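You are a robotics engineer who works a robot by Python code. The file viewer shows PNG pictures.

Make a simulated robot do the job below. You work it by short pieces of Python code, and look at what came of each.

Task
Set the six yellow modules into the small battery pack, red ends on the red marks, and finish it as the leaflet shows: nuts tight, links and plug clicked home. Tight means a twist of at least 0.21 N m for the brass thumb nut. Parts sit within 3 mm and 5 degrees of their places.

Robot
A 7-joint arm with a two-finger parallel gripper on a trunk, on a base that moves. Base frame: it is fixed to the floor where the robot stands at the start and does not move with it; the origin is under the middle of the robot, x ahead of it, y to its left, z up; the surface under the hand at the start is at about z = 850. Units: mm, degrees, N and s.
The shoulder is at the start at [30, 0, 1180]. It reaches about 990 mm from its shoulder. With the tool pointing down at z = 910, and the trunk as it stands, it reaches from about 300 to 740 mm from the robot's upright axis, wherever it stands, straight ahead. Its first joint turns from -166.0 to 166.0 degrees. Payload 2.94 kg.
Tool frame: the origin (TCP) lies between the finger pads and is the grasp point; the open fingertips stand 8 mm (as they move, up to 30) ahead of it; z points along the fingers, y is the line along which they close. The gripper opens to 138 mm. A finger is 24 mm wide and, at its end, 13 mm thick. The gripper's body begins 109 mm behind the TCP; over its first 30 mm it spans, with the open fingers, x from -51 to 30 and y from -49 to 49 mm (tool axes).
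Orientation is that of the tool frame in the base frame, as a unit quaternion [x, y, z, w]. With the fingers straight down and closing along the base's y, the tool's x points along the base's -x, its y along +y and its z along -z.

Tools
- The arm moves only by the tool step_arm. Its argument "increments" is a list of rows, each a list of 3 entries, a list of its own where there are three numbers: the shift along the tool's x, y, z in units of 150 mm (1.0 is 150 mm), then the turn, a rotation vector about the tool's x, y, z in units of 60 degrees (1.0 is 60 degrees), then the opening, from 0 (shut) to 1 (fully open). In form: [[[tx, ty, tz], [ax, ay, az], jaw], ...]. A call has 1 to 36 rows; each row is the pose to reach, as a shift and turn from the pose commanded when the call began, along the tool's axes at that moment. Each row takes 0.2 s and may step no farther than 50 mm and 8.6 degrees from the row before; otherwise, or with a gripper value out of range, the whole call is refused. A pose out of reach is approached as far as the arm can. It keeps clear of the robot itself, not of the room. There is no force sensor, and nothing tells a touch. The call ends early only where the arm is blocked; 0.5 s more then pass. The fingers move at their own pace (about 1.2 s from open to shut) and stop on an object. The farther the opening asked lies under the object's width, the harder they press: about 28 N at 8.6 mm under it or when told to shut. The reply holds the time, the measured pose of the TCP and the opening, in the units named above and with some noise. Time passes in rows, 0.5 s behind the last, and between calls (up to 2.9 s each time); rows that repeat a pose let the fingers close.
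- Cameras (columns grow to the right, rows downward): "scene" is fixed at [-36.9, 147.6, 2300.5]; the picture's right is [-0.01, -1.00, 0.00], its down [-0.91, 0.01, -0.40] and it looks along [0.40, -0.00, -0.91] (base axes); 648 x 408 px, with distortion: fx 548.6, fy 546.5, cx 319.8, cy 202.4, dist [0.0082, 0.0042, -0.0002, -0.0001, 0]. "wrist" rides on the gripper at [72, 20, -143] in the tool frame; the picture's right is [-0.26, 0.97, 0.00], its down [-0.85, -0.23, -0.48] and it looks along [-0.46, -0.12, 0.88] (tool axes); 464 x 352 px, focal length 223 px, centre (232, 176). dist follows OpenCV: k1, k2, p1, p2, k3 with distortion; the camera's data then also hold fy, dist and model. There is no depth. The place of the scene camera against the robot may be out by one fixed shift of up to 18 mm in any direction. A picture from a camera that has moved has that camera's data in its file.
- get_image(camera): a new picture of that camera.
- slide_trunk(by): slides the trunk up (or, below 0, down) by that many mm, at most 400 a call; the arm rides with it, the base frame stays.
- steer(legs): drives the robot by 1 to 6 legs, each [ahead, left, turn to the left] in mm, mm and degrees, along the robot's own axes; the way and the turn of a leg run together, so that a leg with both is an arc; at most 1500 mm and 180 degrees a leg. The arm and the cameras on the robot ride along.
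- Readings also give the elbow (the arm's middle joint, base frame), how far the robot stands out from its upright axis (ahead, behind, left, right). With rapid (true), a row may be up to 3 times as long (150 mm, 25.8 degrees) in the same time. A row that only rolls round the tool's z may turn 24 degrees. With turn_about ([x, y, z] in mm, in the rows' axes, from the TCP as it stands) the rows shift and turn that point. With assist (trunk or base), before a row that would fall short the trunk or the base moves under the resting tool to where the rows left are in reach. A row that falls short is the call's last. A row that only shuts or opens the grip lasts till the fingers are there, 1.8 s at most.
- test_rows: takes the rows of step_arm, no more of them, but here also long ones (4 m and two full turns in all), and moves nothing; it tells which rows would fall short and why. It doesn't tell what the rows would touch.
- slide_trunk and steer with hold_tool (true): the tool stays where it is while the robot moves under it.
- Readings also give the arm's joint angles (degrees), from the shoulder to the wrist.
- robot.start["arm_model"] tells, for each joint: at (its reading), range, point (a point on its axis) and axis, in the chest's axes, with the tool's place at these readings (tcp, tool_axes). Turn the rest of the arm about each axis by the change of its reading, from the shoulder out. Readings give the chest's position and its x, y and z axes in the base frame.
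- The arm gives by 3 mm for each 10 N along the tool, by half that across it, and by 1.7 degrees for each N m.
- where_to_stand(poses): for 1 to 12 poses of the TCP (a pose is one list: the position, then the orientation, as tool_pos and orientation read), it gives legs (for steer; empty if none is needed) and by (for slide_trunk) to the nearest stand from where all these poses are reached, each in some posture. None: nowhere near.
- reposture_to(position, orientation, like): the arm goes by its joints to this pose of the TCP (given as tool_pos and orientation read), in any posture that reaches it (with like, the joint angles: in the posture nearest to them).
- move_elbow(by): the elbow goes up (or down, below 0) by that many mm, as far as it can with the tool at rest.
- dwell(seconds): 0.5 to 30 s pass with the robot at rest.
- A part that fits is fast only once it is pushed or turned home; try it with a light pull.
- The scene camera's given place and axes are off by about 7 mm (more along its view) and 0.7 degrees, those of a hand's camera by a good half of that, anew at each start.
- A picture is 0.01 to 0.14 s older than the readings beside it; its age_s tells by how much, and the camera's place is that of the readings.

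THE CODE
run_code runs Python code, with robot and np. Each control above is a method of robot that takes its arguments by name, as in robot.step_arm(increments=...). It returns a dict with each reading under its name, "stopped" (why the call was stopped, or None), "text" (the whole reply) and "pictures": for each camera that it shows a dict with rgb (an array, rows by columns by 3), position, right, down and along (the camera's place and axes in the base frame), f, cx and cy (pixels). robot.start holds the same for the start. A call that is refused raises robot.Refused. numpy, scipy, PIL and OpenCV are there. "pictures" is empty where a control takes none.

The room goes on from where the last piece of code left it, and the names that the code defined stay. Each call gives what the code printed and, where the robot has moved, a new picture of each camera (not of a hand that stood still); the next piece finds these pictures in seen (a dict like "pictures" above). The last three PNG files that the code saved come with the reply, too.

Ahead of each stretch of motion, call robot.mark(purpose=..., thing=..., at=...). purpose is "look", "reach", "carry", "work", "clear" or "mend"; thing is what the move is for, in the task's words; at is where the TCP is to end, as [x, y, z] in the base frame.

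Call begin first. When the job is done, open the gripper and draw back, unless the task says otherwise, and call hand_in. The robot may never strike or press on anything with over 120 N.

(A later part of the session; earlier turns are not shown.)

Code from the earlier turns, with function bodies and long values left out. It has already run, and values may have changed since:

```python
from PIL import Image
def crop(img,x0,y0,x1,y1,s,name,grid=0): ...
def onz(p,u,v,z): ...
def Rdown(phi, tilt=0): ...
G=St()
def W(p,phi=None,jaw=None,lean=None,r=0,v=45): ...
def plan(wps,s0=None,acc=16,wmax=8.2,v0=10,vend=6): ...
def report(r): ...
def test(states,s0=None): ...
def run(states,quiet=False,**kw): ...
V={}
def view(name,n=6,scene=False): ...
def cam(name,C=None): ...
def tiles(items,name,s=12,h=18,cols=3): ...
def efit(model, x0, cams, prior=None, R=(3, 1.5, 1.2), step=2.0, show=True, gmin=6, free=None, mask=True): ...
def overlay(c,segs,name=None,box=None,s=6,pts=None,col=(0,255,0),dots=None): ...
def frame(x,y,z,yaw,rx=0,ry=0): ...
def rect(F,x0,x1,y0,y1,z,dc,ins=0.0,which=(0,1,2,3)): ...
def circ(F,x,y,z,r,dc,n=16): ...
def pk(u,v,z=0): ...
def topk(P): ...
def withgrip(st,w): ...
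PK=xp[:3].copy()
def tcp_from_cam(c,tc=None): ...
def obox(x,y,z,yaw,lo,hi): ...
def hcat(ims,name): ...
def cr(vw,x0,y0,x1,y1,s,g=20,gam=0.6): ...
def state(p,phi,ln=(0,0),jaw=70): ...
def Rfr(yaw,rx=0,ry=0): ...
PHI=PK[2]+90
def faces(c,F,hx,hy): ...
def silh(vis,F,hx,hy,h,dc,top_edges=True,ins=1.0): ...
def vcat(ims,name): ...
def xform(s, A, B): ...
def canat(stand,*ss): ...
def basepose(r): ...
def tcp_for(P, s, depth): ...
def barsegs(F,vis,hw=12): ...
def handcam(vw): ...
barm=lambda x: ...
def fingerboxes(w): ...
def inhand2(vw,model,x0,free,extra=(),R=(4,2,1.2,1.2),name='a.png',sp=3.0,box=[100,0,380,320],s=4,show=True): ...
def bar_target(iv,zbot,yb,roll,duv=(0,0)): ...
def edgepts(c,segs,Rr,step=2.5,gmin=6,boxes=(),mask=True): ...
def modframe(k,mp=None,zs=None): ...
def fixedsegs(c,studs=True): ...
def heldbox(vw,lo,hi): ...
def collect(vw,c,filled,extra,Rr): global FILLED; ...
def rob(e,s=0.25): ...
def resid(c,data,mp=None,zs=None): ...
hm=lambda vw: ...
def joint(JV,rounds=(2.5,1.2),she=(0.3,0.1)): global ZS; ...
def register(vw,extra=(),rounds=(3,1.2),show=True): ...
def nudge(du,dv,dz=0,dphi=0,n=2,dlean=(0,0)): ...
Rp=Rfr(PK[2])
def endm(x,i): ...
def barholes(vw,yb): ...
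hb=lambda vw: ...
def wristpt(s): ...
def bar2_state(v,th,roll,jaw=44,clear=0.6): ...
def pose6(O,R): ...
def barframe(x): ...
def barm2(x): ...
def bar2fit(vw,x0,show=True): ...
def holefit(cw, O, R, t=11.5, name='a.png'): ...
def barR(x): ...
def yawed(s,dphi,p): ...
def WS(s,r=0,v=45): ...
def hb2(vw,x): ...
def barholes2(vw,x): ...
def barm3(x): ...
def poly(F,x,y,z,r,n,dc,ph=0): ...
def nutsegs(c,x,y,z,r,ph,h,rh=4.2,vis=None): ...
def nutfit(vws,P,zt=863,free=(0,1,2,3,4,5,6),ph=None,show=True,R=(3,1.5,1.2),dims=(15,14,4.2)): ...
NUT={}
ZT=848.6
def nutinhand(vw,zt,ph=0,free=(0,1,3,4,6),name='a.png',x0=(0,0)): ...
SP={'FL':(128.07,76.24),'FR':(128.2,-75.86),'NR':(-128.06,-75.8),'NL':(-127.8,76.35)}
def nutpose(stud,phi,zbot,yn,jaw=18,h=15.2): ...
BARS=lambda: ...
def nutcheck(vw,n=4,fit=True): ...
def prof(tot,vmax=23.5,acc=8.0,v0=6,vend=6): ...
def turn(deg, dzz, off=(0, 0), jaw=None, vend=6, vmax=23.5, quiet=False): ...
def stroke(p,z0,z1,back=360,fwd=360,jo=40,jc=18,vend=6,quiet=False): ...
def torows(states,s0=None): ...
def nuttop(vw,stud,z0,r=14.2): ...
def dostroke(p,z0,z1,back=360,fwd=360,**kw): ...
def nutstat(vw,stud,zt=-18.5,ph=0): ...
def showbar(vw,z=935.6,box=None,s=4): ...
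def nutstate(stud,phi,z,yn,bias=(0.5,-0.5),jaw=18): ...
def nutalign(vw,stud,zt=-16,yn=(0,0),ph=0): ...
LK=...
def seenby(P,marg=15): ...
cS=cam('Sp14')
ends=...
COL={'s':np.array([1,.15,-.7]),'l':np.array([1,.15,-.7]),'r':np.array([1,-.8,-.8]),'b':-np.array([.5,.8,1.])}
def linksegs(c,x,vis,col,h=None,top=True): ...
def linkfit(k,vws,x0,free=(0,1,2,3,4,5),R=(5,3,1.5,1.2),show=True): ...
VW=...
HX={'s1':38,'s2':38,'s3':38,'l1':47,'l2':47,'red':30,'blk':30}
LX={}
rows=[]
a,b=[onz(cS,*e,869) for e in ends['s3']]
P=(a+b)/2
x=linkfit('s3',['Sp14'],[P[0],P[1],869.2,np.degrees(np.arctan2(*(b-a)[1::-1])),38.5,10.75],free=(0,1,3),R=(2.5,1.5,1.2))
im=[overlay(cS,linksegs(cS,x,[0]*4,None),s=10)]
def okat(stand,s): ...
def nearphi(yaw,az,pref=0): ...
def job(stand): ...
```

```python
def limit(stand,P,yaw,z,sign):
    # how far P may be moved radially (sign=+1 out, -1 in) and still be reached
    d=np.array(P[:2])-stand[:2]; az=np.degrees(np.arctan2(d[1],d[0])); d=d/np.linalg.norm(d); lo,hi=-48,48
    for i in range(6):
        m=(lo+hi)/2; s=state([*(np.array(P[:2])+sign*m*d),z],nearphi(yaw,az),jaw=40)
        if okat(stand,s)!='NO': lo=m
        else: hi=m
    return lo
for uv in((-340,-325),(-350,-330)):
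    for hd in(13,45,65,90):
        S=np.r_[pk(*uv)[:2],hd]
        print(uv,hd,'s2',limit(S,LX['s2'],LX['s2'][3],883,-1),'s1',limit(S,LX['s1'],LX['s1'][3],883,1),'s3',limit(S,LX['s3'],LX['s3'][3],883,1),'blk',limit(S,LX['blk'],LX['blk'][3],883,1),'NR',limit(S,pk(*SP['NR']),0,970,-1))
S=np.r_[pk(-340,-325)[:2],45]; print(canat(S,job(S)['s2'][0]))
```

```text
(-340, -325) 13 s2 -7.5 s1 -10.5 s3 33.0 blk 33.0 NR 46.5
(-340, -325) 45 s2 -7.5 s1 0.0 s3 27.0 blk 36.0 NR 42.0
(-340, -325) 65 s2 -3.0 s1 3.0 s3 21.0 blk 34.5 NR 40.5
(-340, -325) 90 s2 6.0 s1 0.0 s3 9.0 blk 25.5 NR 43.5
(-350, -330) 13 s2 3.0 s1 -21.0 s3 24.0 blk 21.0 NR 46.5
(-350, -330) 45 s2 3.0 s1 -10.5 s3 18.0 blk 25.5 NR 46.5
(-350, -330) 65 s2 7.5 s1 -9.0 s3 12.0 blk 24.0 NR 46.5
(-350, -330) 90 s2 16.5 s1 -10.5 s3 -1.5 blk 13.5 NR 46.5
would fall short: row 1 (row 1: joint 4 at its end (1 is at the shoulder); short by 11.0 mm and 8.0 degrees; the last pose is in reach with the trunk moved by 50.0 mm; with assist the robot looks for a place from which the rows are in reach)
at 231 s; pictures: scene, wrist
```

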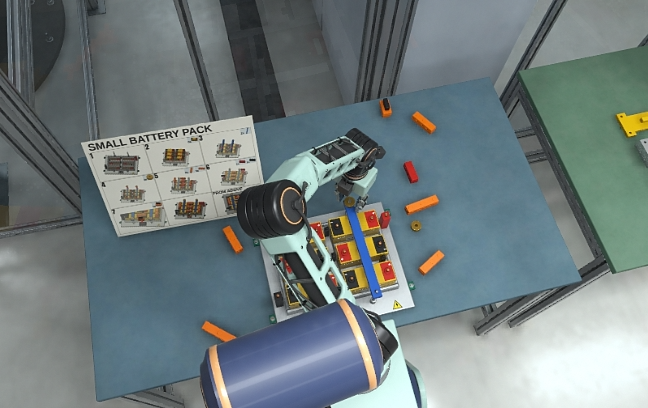

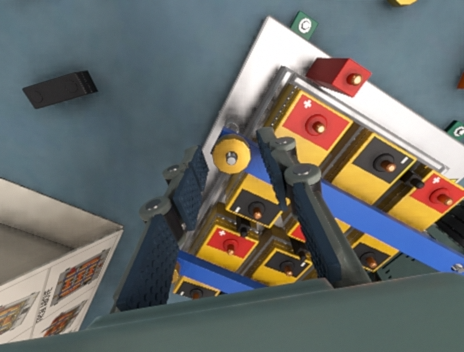

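```python
S2=np.r_[pk(-362,-295)[:2],38]; print(S2)
print('s2',limit(S2,LX['s2'],LX['s2'][3],908,-1),'s1',limit(S2,LX['s1'],LX['s1'][3],883,1),'s3',limit(S2,LX['s3'],LX['s3'][3],883,1),'blk',limit(S2,LX['blk'],LX['blk'][3],883,1),'NR',limit(S2,pk(*SP['NR']),0,970,-1))
print('at z 960: s1',limit(S2,LX['s1'],LX['s1'][3],960,1),'s3',limit(S2,LX['s3'],LX['s3'][3],960,1))
x=nutfit(['n10','n16','n17'],NUT[3],zt=863.8,free=(0,1,4),dims=(14.4,10,4.4)); hcat(G.ims,'a.png'); print(NUT[3])
x=nutfit(['p3','p9','p11','p8'],NUT[4],zt=863.8,free=(0,1,4),dims=(14.4,10,4.4)); hcat(G.ims,'b.png'); print(NUT[4]); N4=x.copy()
```

```text
[ 139.45 -284.77   38.  ]
s2 9.0 s1 7.5 s3 4.5 blk 28.5 NR 34.5
at z 960: s1 6.0 s3 3.0
nut [793.71  58.11 863.8   14.4   42.96  10.     4.4 ] pk [ 352.88 -109.08  863.8 ] score 0.280
[793.54  57.9  863.9   14.68   4.68   0.36   3.95]
nut [ 531.06 -151.78  863.8    14.4    10.46   10.      4.4 ] pk [  49.54 -254.08  863.8 ] score 0.203
[ 531.03 -151.16  863.69   14.59   11.67    9.14    3.54]
at 231 s; pictures: scene, wrist, a.png, b.png
```

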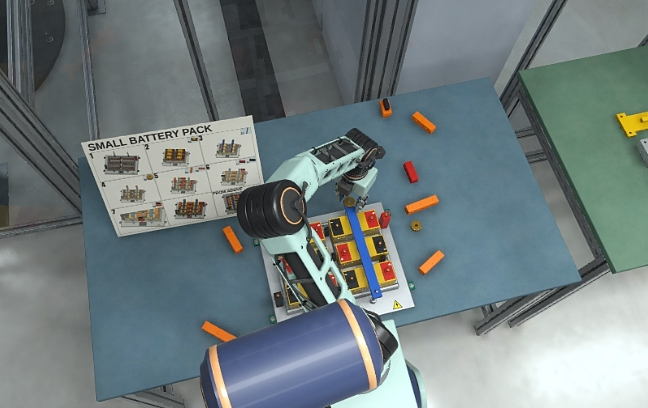

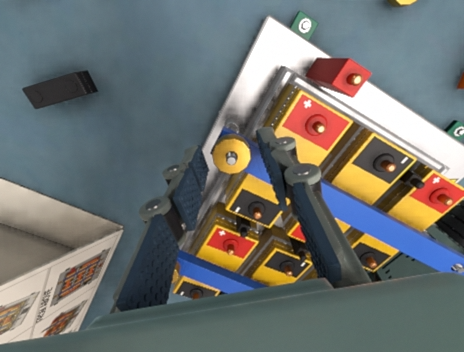

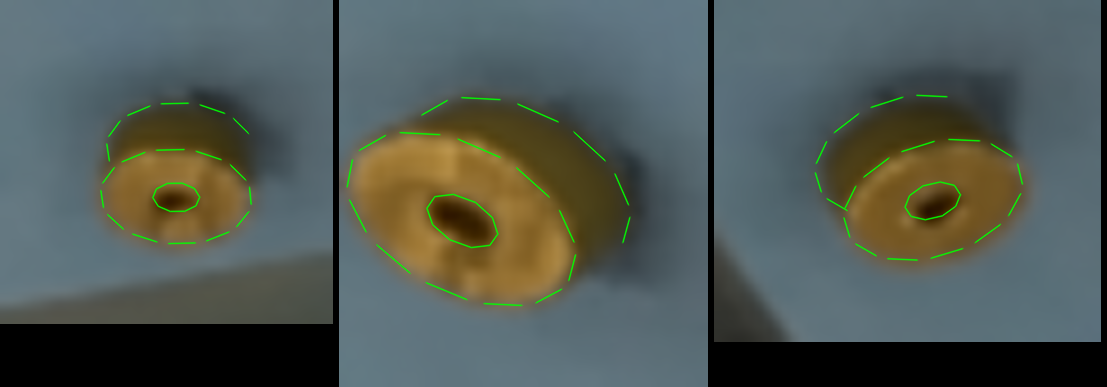

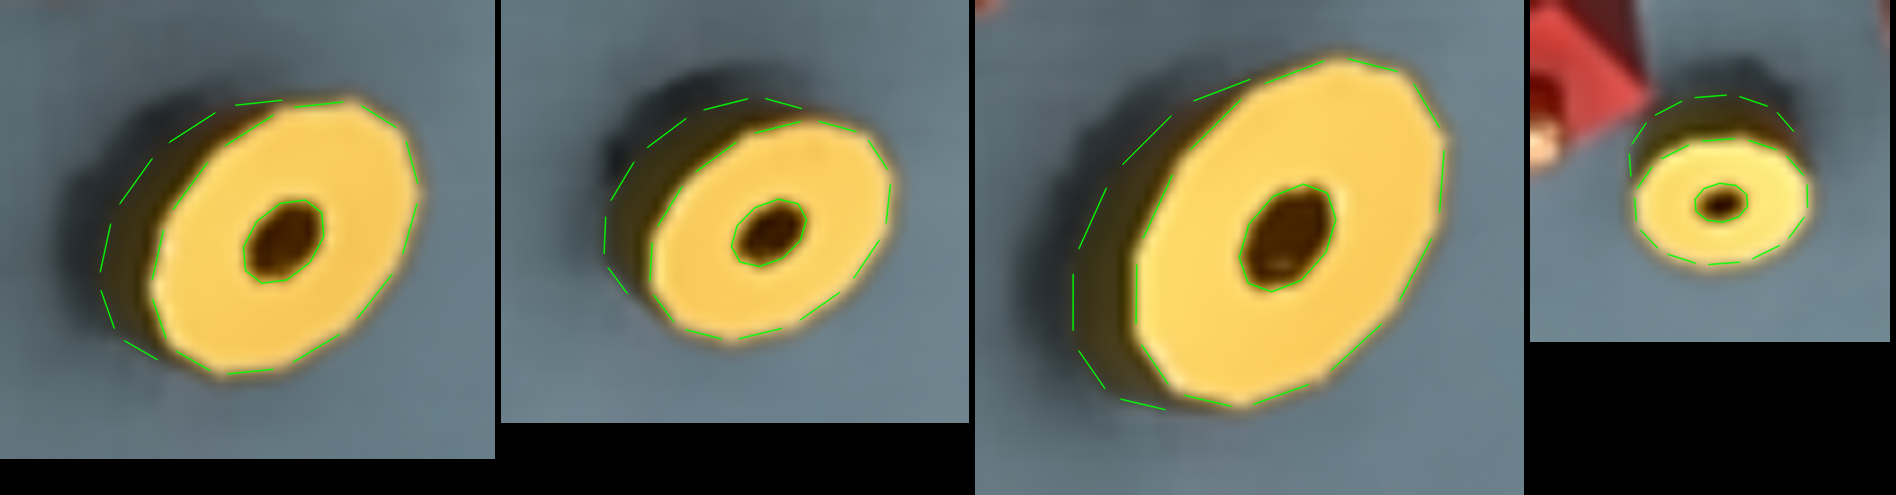

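```python
N3=np.array([793.7,58.0]); c=G.cmd[:3].copy()
robot.mark(purpose='reach',thing='brass thumb nut',at=[793.7,58.0,880.6])
st=plan([W([c[0],c[1],1012],phi=-14,r=25,v=30),W([N3[0]-40,N3[1]-3,985],phi=95,jaw=52,r=45),W([*N3,945],phi=125,r=20,v=35),W([*N3,912],v=20)],wmax=8.3)
print(len(st)); t=test(st); run(st); view('q0',6,True)
y=nutinhand('q0',863.8-911.5,ph=0,name='b.png')
```

```text
24
24 rows: every row is in reach
t 236.1 cmd [793.7  58.  912.  125.    0.    0.   52. ] | err [ 0.9  0.2 -0.3] rot [-0.1   0.05 -0.13] grip 51.0 J [-1.5, 62.6, -25.2, 59.6, 25.1, 62.8, 43.9] chest [115.9, 38.6, 1178.1] 
efit [  0.1   -0.35 -47.7   14.54  -0.57  15.     4.13] sd [0.07 0.07 0.06 2.02 0.1 ] n [40] mad [0.08]
at 236 s; pictures: scene, wrist, b.png
```

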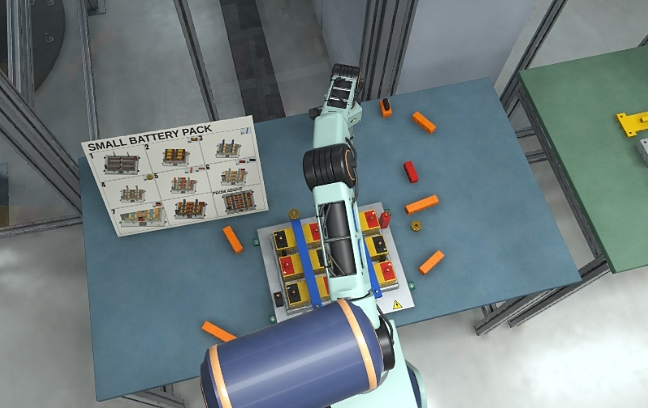

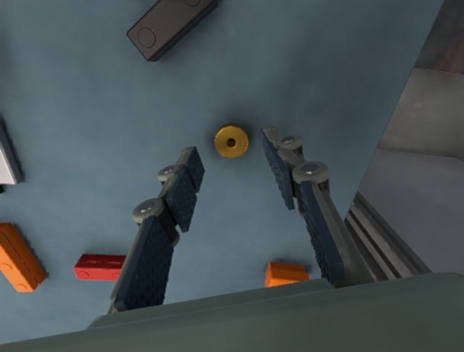

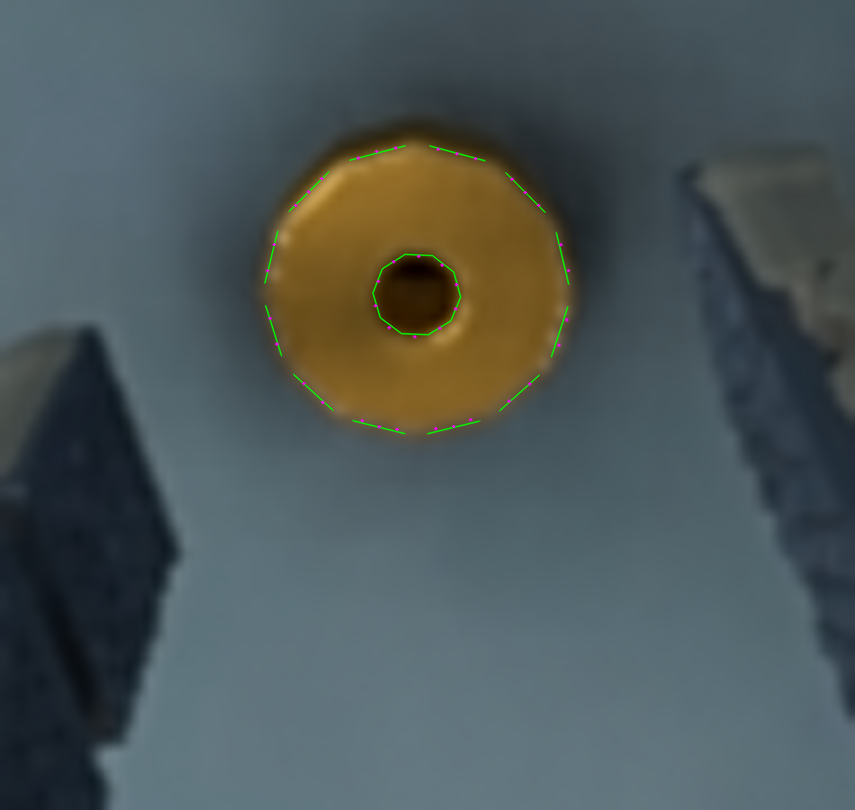

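```python
p=np.r_[N3+Rdown(125)[:2,:2]@np.array([0,0.2]),880.6]
st=plan([W(p,phi=124.6,jaw=42,v=16)],vend=4); run(withgrip(st,18)); view('q1',6)
y=nutinhand('q1',-16,ph=0,name='b.png'); YN=np.r_[y[:2],-16]
assert abs(y[0])<2.5 and 26<G.last['grip_width']<31
c=G.cmd[:3].copy(); s=pk(*SP['NL'])
robot.mark(purpose='carry',thing='brass thumb nut',at=[float(s[0]),float(s[1]),969.5])
st=plan([W([c[0],c[1],935],phi=132,r=35,v=35),W(pk(250,-60,1020),phi=215)],wmax=8.3); t=test(st); run(st); view('q2',6,True)
```

```text
t 237.7 cmd [793.86  58.11 880.6  124.6    0.     0.    18.  ] | err [-0.06  0.59  0.1 ] rot [ 0.15  0.05 -0.14] grip 30.0 J [-1.2, 65.3, -24.5, 59.4, 25.7, 60.2, 44.0] chest [115.9, 38.7, 1178.1] 
efit [  0.1   -0.15 -16.    14.44   0.69  15.     4.27] sd [0.06 0.07 0.05 1.79 0.09] n [38] mad [0.11]
14 rows: every row is in reach
t 241.0 cmd [ 682.39   82.63 1020.    215.      0.      0.     18.  ] | err [-2.19 -0.33 -0.2 ] rot [0.   0.   0.02] grip 30.0 J [1.3, 34.2, -9.1, 90.0, 6.2, 56.3, -35.6] chest [115.2, 39.7, 1180.1]
at 241 s; pictures: scene, wrist, b.png
```

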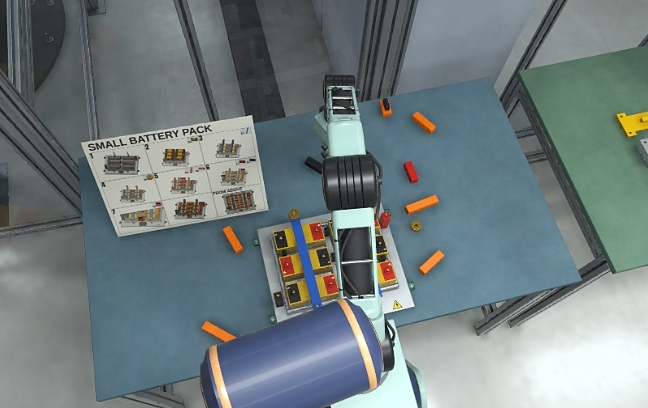

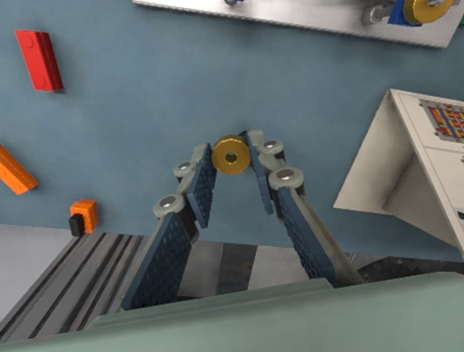

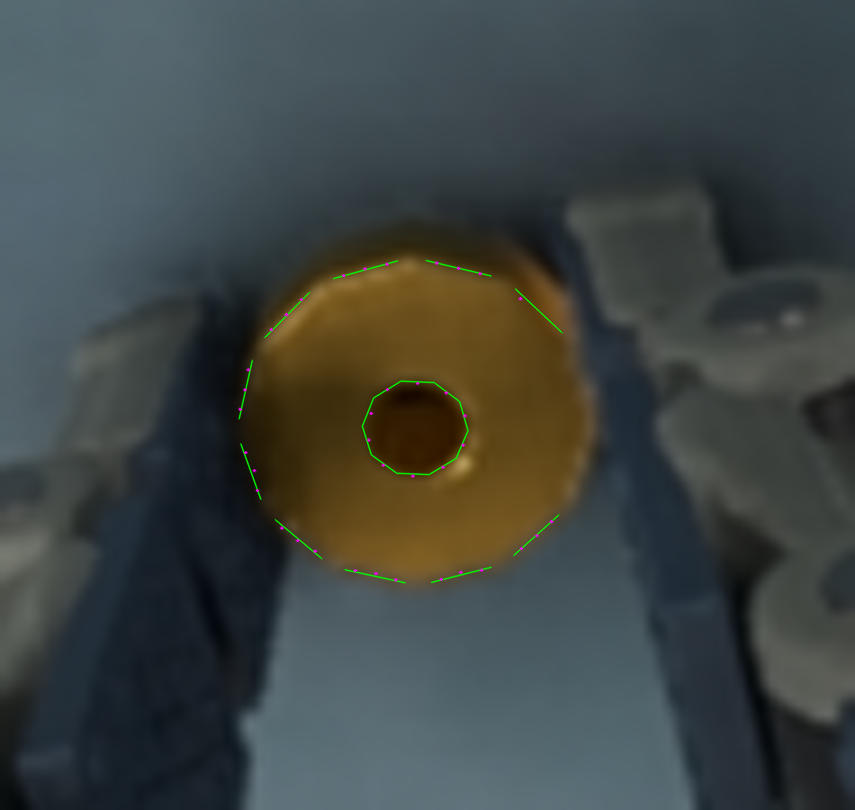

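```python
B0=basepose(G.last); print('B0',B0,G.base,G.last['robot x, y, heading'])
D=Rfr(-B0[2])@np.r_[S2[:2]-B0[:2],0]; dl=S2[2]-B0[2]; h=np.radians(dl/2)
leg=(Rfr(-dl/2)@D)[:2]/(np.sin(h)/h); print(D,leg,dl)
e=xform(G.cmd,B0,S2); print('hand ends at pk',topk(e[:3]))
robot.mark(purpose='carry',thing='brass thumb nut',at=[float(q) for q in e[:3]])
c0=G.cmd.copy()
r=robot.steer(legs=[[float(leg[0]),float(leg[1]),float(dl)]]); print(r['text']); G.last=r
B1=basepose(r); print('B1',B1,topk(np.r_[B1[:2],0]))
G.cmd=xform(c0,B0,B1); report(r); view('q3',6,True)
```

```text
B0 [115.2   39.7   11.64] [115.7   40.8   11.64] [118.7, 39.8, 11.4]
[ -41.73 -322.69    0.  ] [-115.21 -307.38] 26.35745278879198
hand ends at pk [ 180.17 -122.95 1020.  ]
t: 244.3
tool_pos: [629.1, 3.3, 1020.2]
orientation: [-0.512, 0.859, 0.0, -0.001]
grip_width: 30.0
joint angles: [1.3, 34.2, -9.1, 90.1, 6.2, 56.3, -35.6]
elbow: [354.5, -134.5, 1460.1]
trunk travel left (down, up): [-400.0, 53.0]
robot x, y, heading: [144.3, -285.3, 38.4]
stands out: [617.0, 283.0, 283.0, 283.0]
chest position: [142.2, -287.2, 1179.8]
chest axes: [[0.7854, 0.6191, -0.0002], [-0.6191, 0.7854, -0.0002], [0.0001, 0.0003, 1.0]]
B1 [ 142.2  -287.2    38.25] [-359.87 -297.99    0.  ]
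t 244.3 cmd [ 630.11    5.2  1020.    241.6     0.      0.     18.  ] | err [-1.01 -1.9   0.2 ] rot [-0.06  0.1  -0.01] grip 30.0 J [1.3, 34.2, -9.1, 90.1, 6.2, 56.3, -35.6] chest [142.2, -287.2, 1179.8]
at 244 s; pictures: scene, wrist
```

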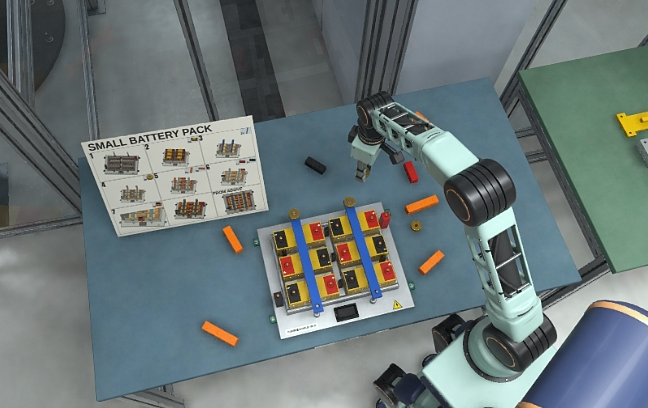

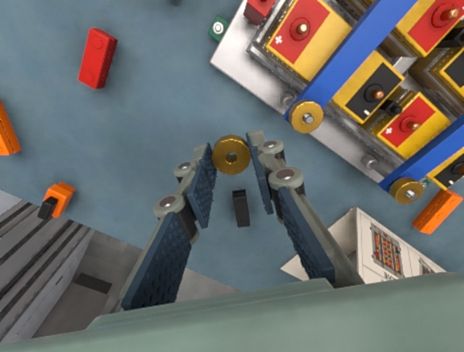

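```python
G.base=B1.copy()
NUTS=lambda ks:[obox(*pk(*SP[k]),PK[2],[-15.5,-15.5,935],[15.5,15.5,958]) for k in ks]
EX=lambda:BARS()+NUTS(G.nuts)
G.nuts=['FL','FR']
def nutcheck(vw,n=4,fit=True):
    view(vw,n); return register(vw,EX()+[heldbox(vw,[-19,-16,-33],[16,16,-12])])
e=register('q3',EX()+[heldbox('q3',[-19,-16,-33],[16,16,-12])],rounds=(5,3,1.2))
c=cam('q3'); F=frame(*pk(0,0,0),PK[2]); segs=[]
for v0 in(76.3,-75.8): segs+=rect(F,-140,140,v0-12,v0+12,935.6,None)
for u in(-74,0,74):
    for v in(-124.5,-27.5,27.5,124.5): segs+=circ(F,u,v,935,3.5,None)
overlay(c,segs,'a.png',box=[200,0,464,230],s=5)
crop(V['Sq3']['rgb'],250,185,430,345,7,'b.png',20)
```

```text
reg q3 288 mad 0.14 dv [-0.88 -1.47  0.5 ] | tcp-cmd (u,v,z) [-0.59 -2.53  0.14] rot [-0.12  0.07  0.06]
at 244 s; pictures: a.png, b.png
```

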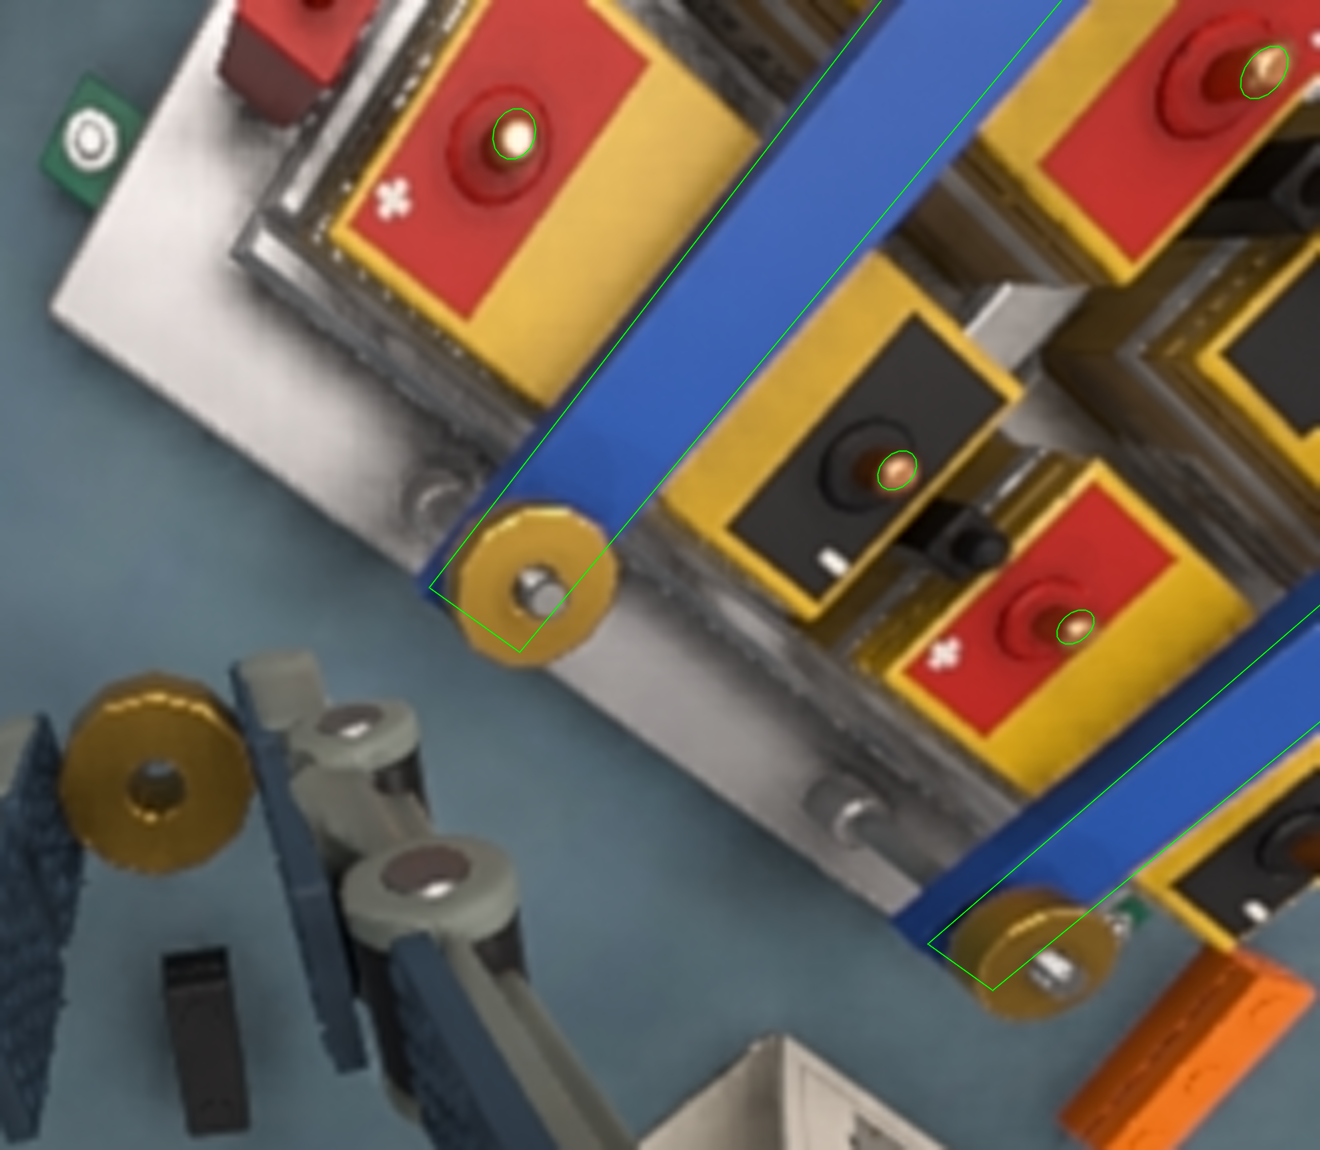

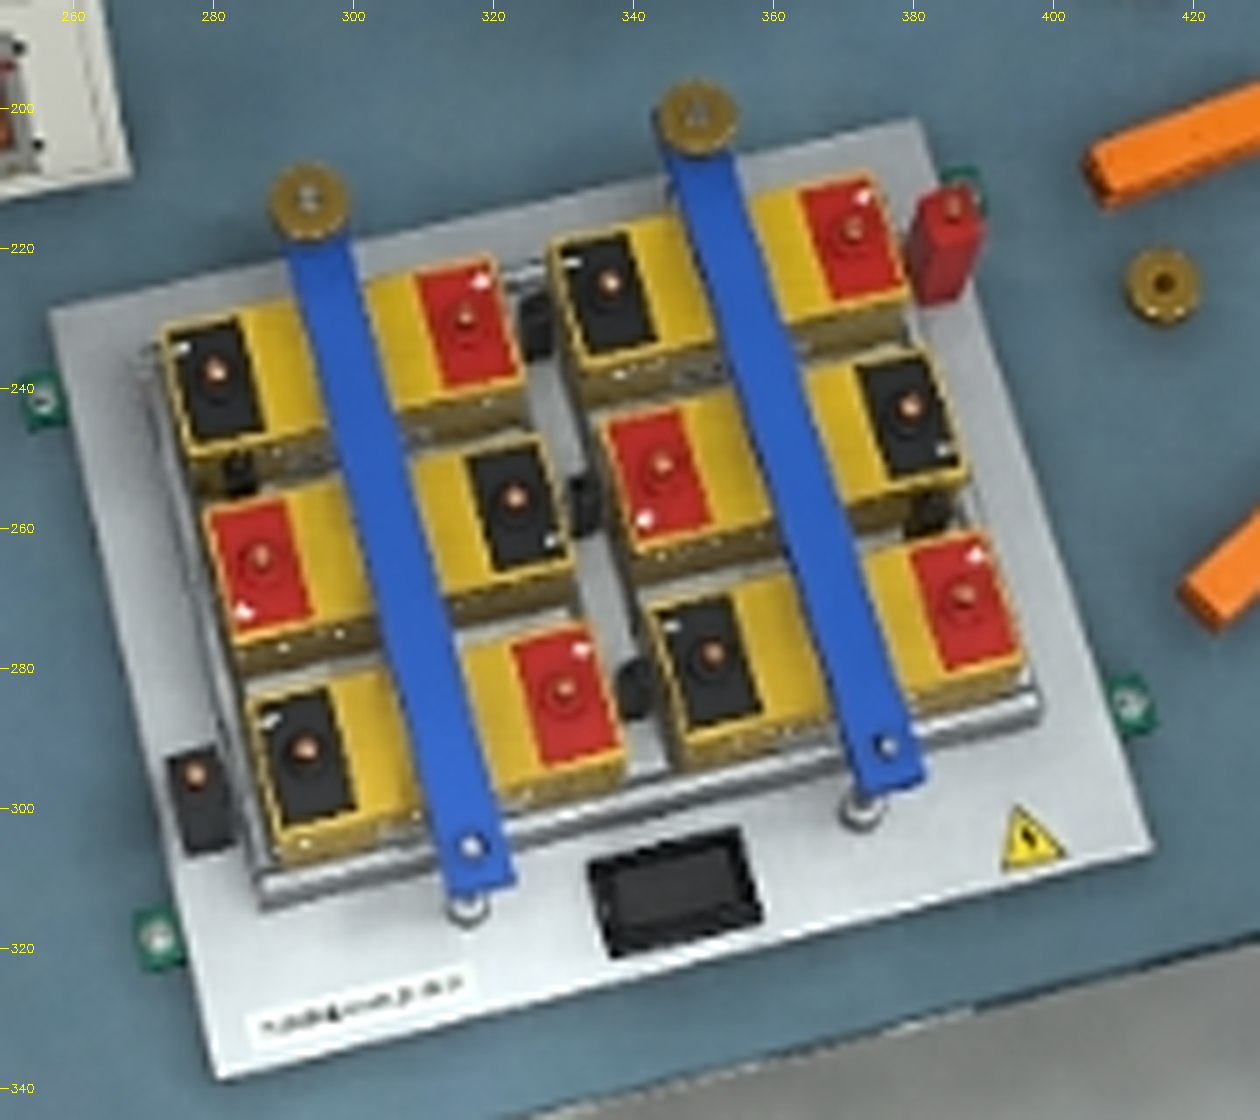

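```python
s=nutstate('NL',431,992.5,YN,bias=(0,-1.2))
robot.mark(purpose='carry',thing='brass thumb nut',at=[float(s[0]),float(s[1]),969.5])
st=plan([W([s[0],s[1],1018],phi=429,r=16,v=40),W(s[:3]+[0,0,8],phi=431,v=14),W(s[:3],v=5)],wmax=8.3,vend=3)
print(len(st)); t=test(st); assert 'every row' in t['text']; run(st)
d,y=nutalign('q4','NL',yn=YN); print(G.last["joints allow a turn about the tool's z of"])
```

```text
30
30 rows: every row is in reach
t 250.8 cmd [283.09 131.07 992.5  431.     0.     0.    18.  ] | err [-0.59 -2.27  1.8 ] rot [-0.07  0.09  0.29] grip 30.0 J [-4.2, 24.6, 36.8, 118.0, -20.9, 44.0, -159.1] chest [142.7, -288.3, 1179.2] 
reg q4 331 mad 0.14 dv [1.   0.73 1.42] | tcp-cmd (u,v,z) [-0.06 -1.9   1.11] rot [0.03 0.22 0.25]
efit [ -0.15  -0.18 -16.    14.08   1.1   15.     4.51] sd [0.06 0.09 0.06 2.06 0.1 ] n [37] mad [0.17]
nut bottom centre [-128.09   75.44  962.61] minus stud [-0.29 -0.91]
[360.0, -50.0]
at 251 s; pictures: scene, wrist, b.png
```

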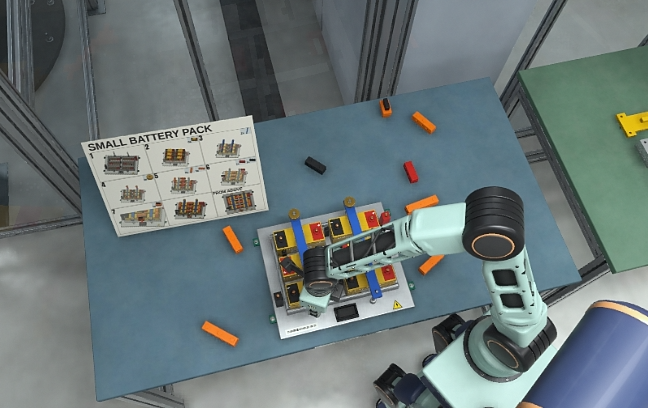

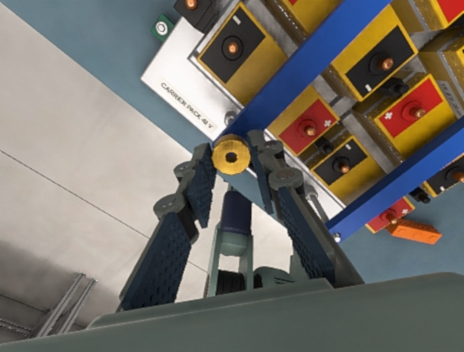

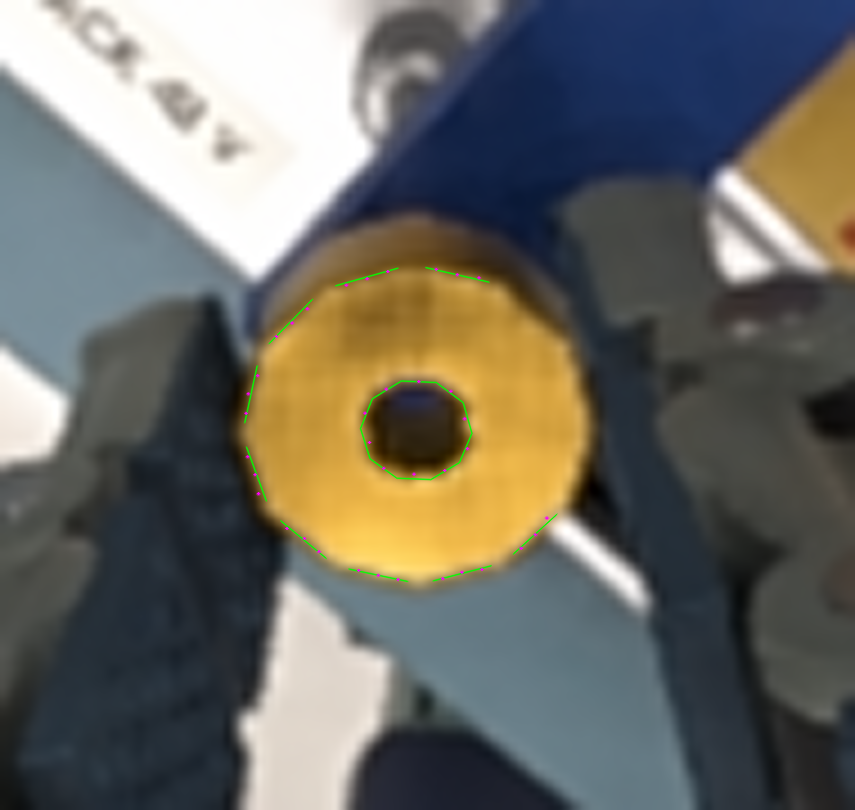

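```python
c=G.cmd.copy(); D=Rp@[0.15,0.55,0]
run([c+np.r_[D*f+[0,0,-dzz],0,0,0,0] for f,dzz in((0.7,2.5),(1,5),(1,7.2),(1,9))])
d,y=nutalign('q5','NL',yn=YN)
```

```text
t 252.1 cmd [283.11 131.64 983.5  431.     0.     0.    18.  ] | err [-0.61 -1.94  1.7 ] rot [-0.04  0.25  0.04] grip 30.0 J [-4.8, 25.7, 36.1, 118.3, -22.0, 42.7, -158.1] chest [142.7, -288.3, 1179.2] 
reg q5 321 mad 0.17 dv [-0.15  0.06  0.45] | tcp-cmd (u,v,z) [-0.26 -2.11  0.42] rot [0.09 0.06 0.21]
efit [ -0.1   -0.18 -16.    14.1    0.94  15.     4.53] sd [0.06 0.08 0.06 1.98 0.11] n [37] mad [0.14]
nut bottom centre [-128.02   75.86  952.92] minus stud [-0.22 -0.49]
at 252 s; pictures: scene, wrist, b.png
```

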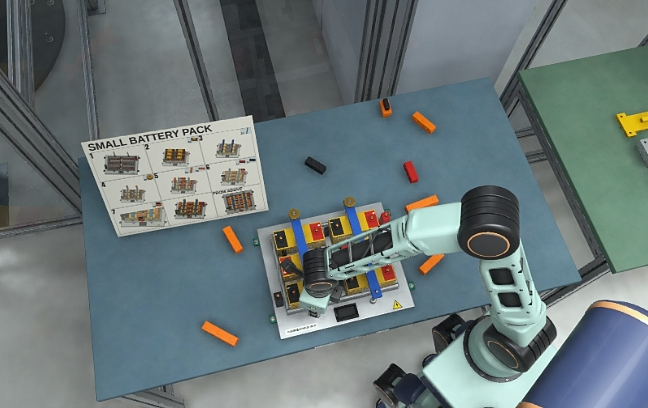

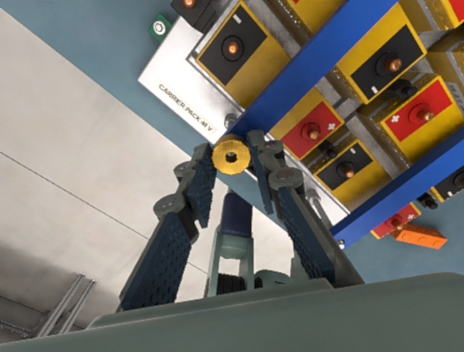

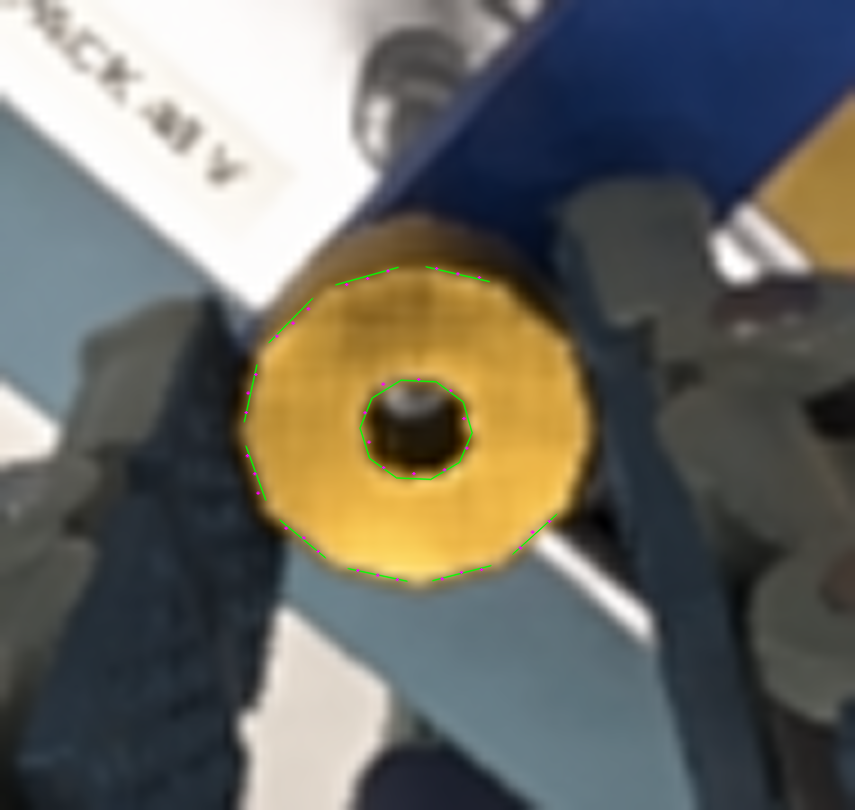

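```python
def firststroke(du,dv,fwd=380):
    c=G.cmd.copy(); D=Rp@[du,dv,0]; h=c[2]-969.3
    robot.mark(purpose='work',thing='brass thumb nut',at=[float(c[0]),float(c[1]),968.3])
    st=[c+np.r_[D*f+[0,0,-g*h],0,0,0,0] for f,g in((0.5,.24),(1,.55),(1,.79),(1,.93),(1,1))]
    b=st[-1].copy()
    for q in prof(fwd,acc=11,v0=6,vend=6):
        s=b.copy(); s[3]-=q; s[2]-=1.0*q/fwd; st.append(s)
    t=test(st); assert 'every row' in t['text']; run(st)
firststroke(0.1,0.2,375)
nutstat('q6','NL',zt=-16); print(G.last["joints allow a turn about the tool's z of"], topk(G.cmd[:3]))
```

```text
23 rows: every row is in reach
t 257.1 cmd [283.16 131.86 968.3   56.     0.     0.    18.  ] | err [13.24  0.34 12.4 ] rot [ 0.63 -0.7  -0.21] grip 23.0 J [-79.3, 34.3, -55.3, 117.7, 38.2, 46.9, 164.0] chest [143.3, -288.3, 1180.1] 
reg q6 363 mad 0.19 dv [1.56 0.13 0.84] | tcp-cmd (u,v,z) [14.91 -2.61 11.46] rot [ 0.5  -1.04 -0.24]
efit [  0.9   -0.11 -16.    15.13   2.52  15.     4.  ] sd [0.19 0.2  0.28 4.5 ] n [6] mad [0.04]
top 952.08 world phase 9.9, rel. to hand 13.9
[30.0, -360.0] [-127.73   78.3   968.3 ]
at 257 s; pictures: scene, wrist, a.png
```

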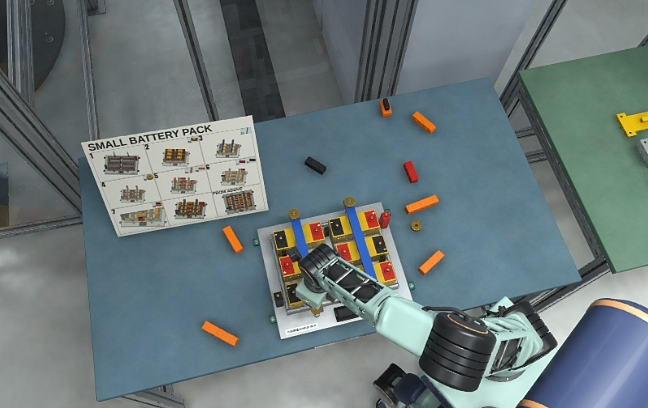

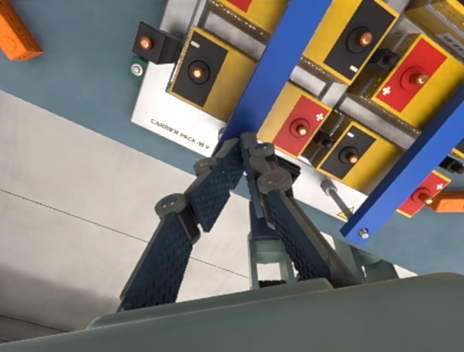

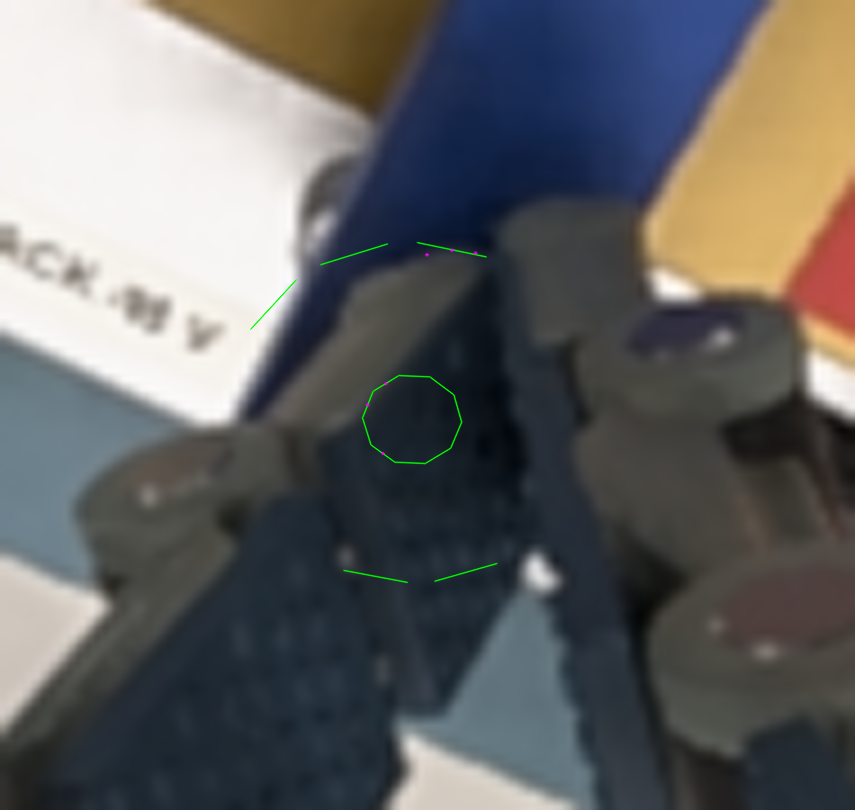

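```python
print(G.last['text'])
view('q7',8,True)
hcat([cr('Sq7',290,275,350,335,14,10,0.7),cr('q7',170,100,310,240,6,20,0.55)],'a.png')
a,Ra=tcp_from_cam(cam('q6')); print(topk(a))
c=cam('q6'); F=frame(*pk(*SP['NL'],0),PK[2]); segs=circ(F,0,0,956,15,None)+circ(F,0,0,941,15,None)+circ(F,0,0,957.5,4,None)
cS=cam('Sq7')
hcat([overlay(c,segs,box=[170,100,310,240],s=6),overlay(cS,segs,box=[290,275,350,335],s=14)],'b.png')
```

```text
t: 257.1
tool_pos: [296.4, 132.2, 980.7]
orientation: [0.884, 0.468, 0.008, -0.002]
grip_width: 23.0
joint angles: [-79.3, 34.3, -55.3, 117.7, 38.2, 46.9, 164.0]
elbow: [90.7, -64.0, 1466.9]
joints allow a turn about the tool's z of: [30.0, -360.0]
trunk travel left (down, up): [-400.0, 53.0]
robot x, y, heading: [144.4, -285.6, 38.4]
stands out: [477.0, 283.0, 290.0, 283.0]
chest position: [143.3, -288.3, 1180.1]
chest axes: [[0.7854, 0.619, -0.0004], [-0.619, 0.7854, 0.0024], [0.0018, -0.0016, 1.0]]
[-112.82   75.68  979.76]
at 257 s; pictures: a.png, b.png
```

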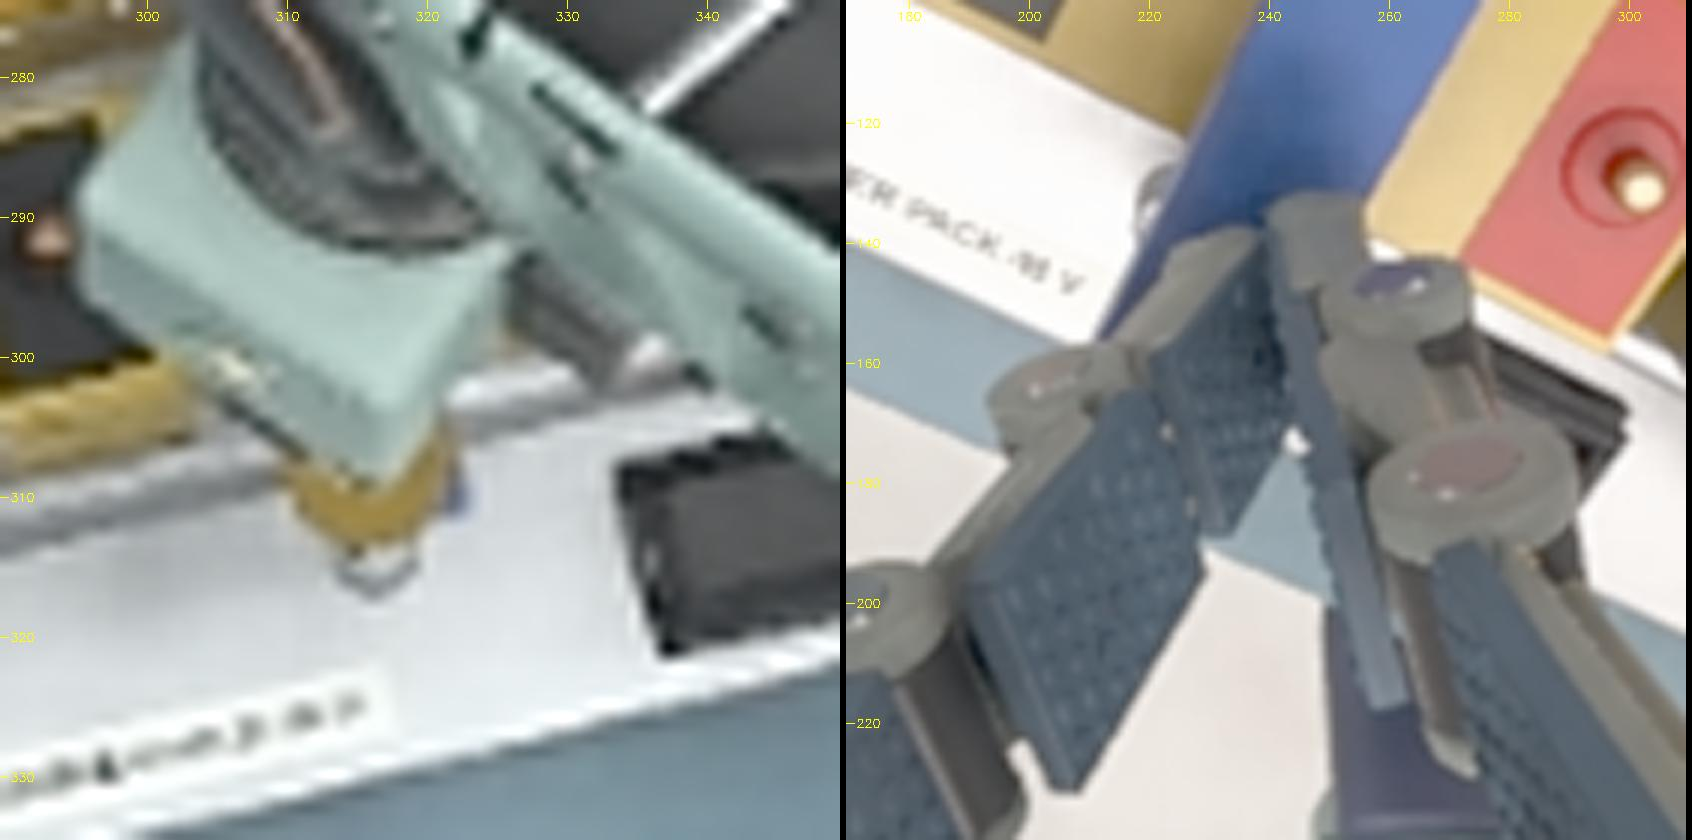

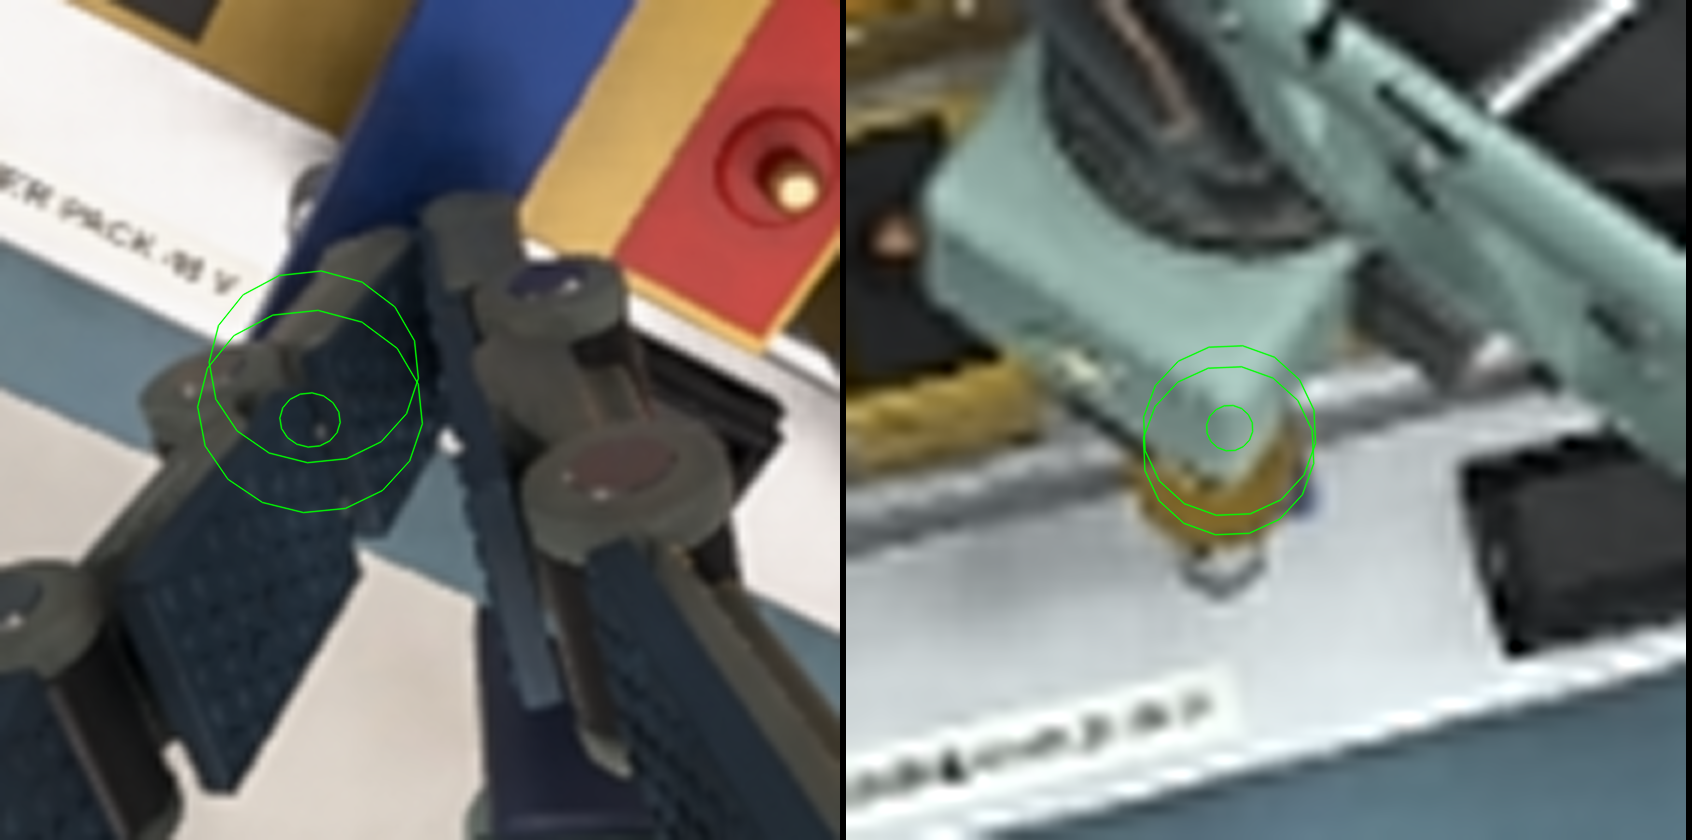

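```python
c=G.cmd.copy(); m=np.r_[Rp@[14.5,-0.5,11.5],0,0,0,0]
robot.mark(purpose='mend',thing='brass thumb nut',at=[float(c[0]),float(c[1]),1005.])
st=[c+m*0.5,c+m*0.95+[0,0,1,0,0,0,0],c+m+[0,0,7,0,0,0,0],c+m+[0,0,16,0,0,0,0],c+m*[.7,.7,1,1,1,1,1]+[0,0,23,0,0,0,12],c+m*[.2,.2,1,1,1,1,1]+[0,0,25,0,0,0,28],c+m*[0,0,1,1,1,1,1]+[0,0,25,0,0,0,32]]
run(st); view('q8',8,True)
e=register('q8',EX()+NUTS(['NL']))
x=nutfit(['q8'],pk(*SP['NL']),zt=955,free=(2,4,6),dims=(14.2,13,4.7)); 
hcat([G.ims[0],cr('q8',190,105,280,195,9,20,0.7)],'a.png')
```

```text
t 258.7 cmd [ 283.16  131.86 1004.8    56.      0.      0.     50.  ] | err [-1.26 -0.96  1.9 ] rot [ 0.1   0.05 -0.05] grip 50.0 J [-86.0, 34.0, -62.8, 117.4, 38.9, 52.5, 164.0] chest [141.7, -287.0, 1181.3] 
reg q8 335 mad 0.18 dv [1.1  1.17 0.18] | tcp-cmd (u,v,z) [-0.64 -0.83  0.93] rot [0.16 0.01 0.1 ]
nut [283.54 129.95 958.29  14.2   13.83  13.     5.1 ] pk [-127.8    76.35  958.29] score 0.122
at 260 s; pictures: scene, wrist, a.png
```

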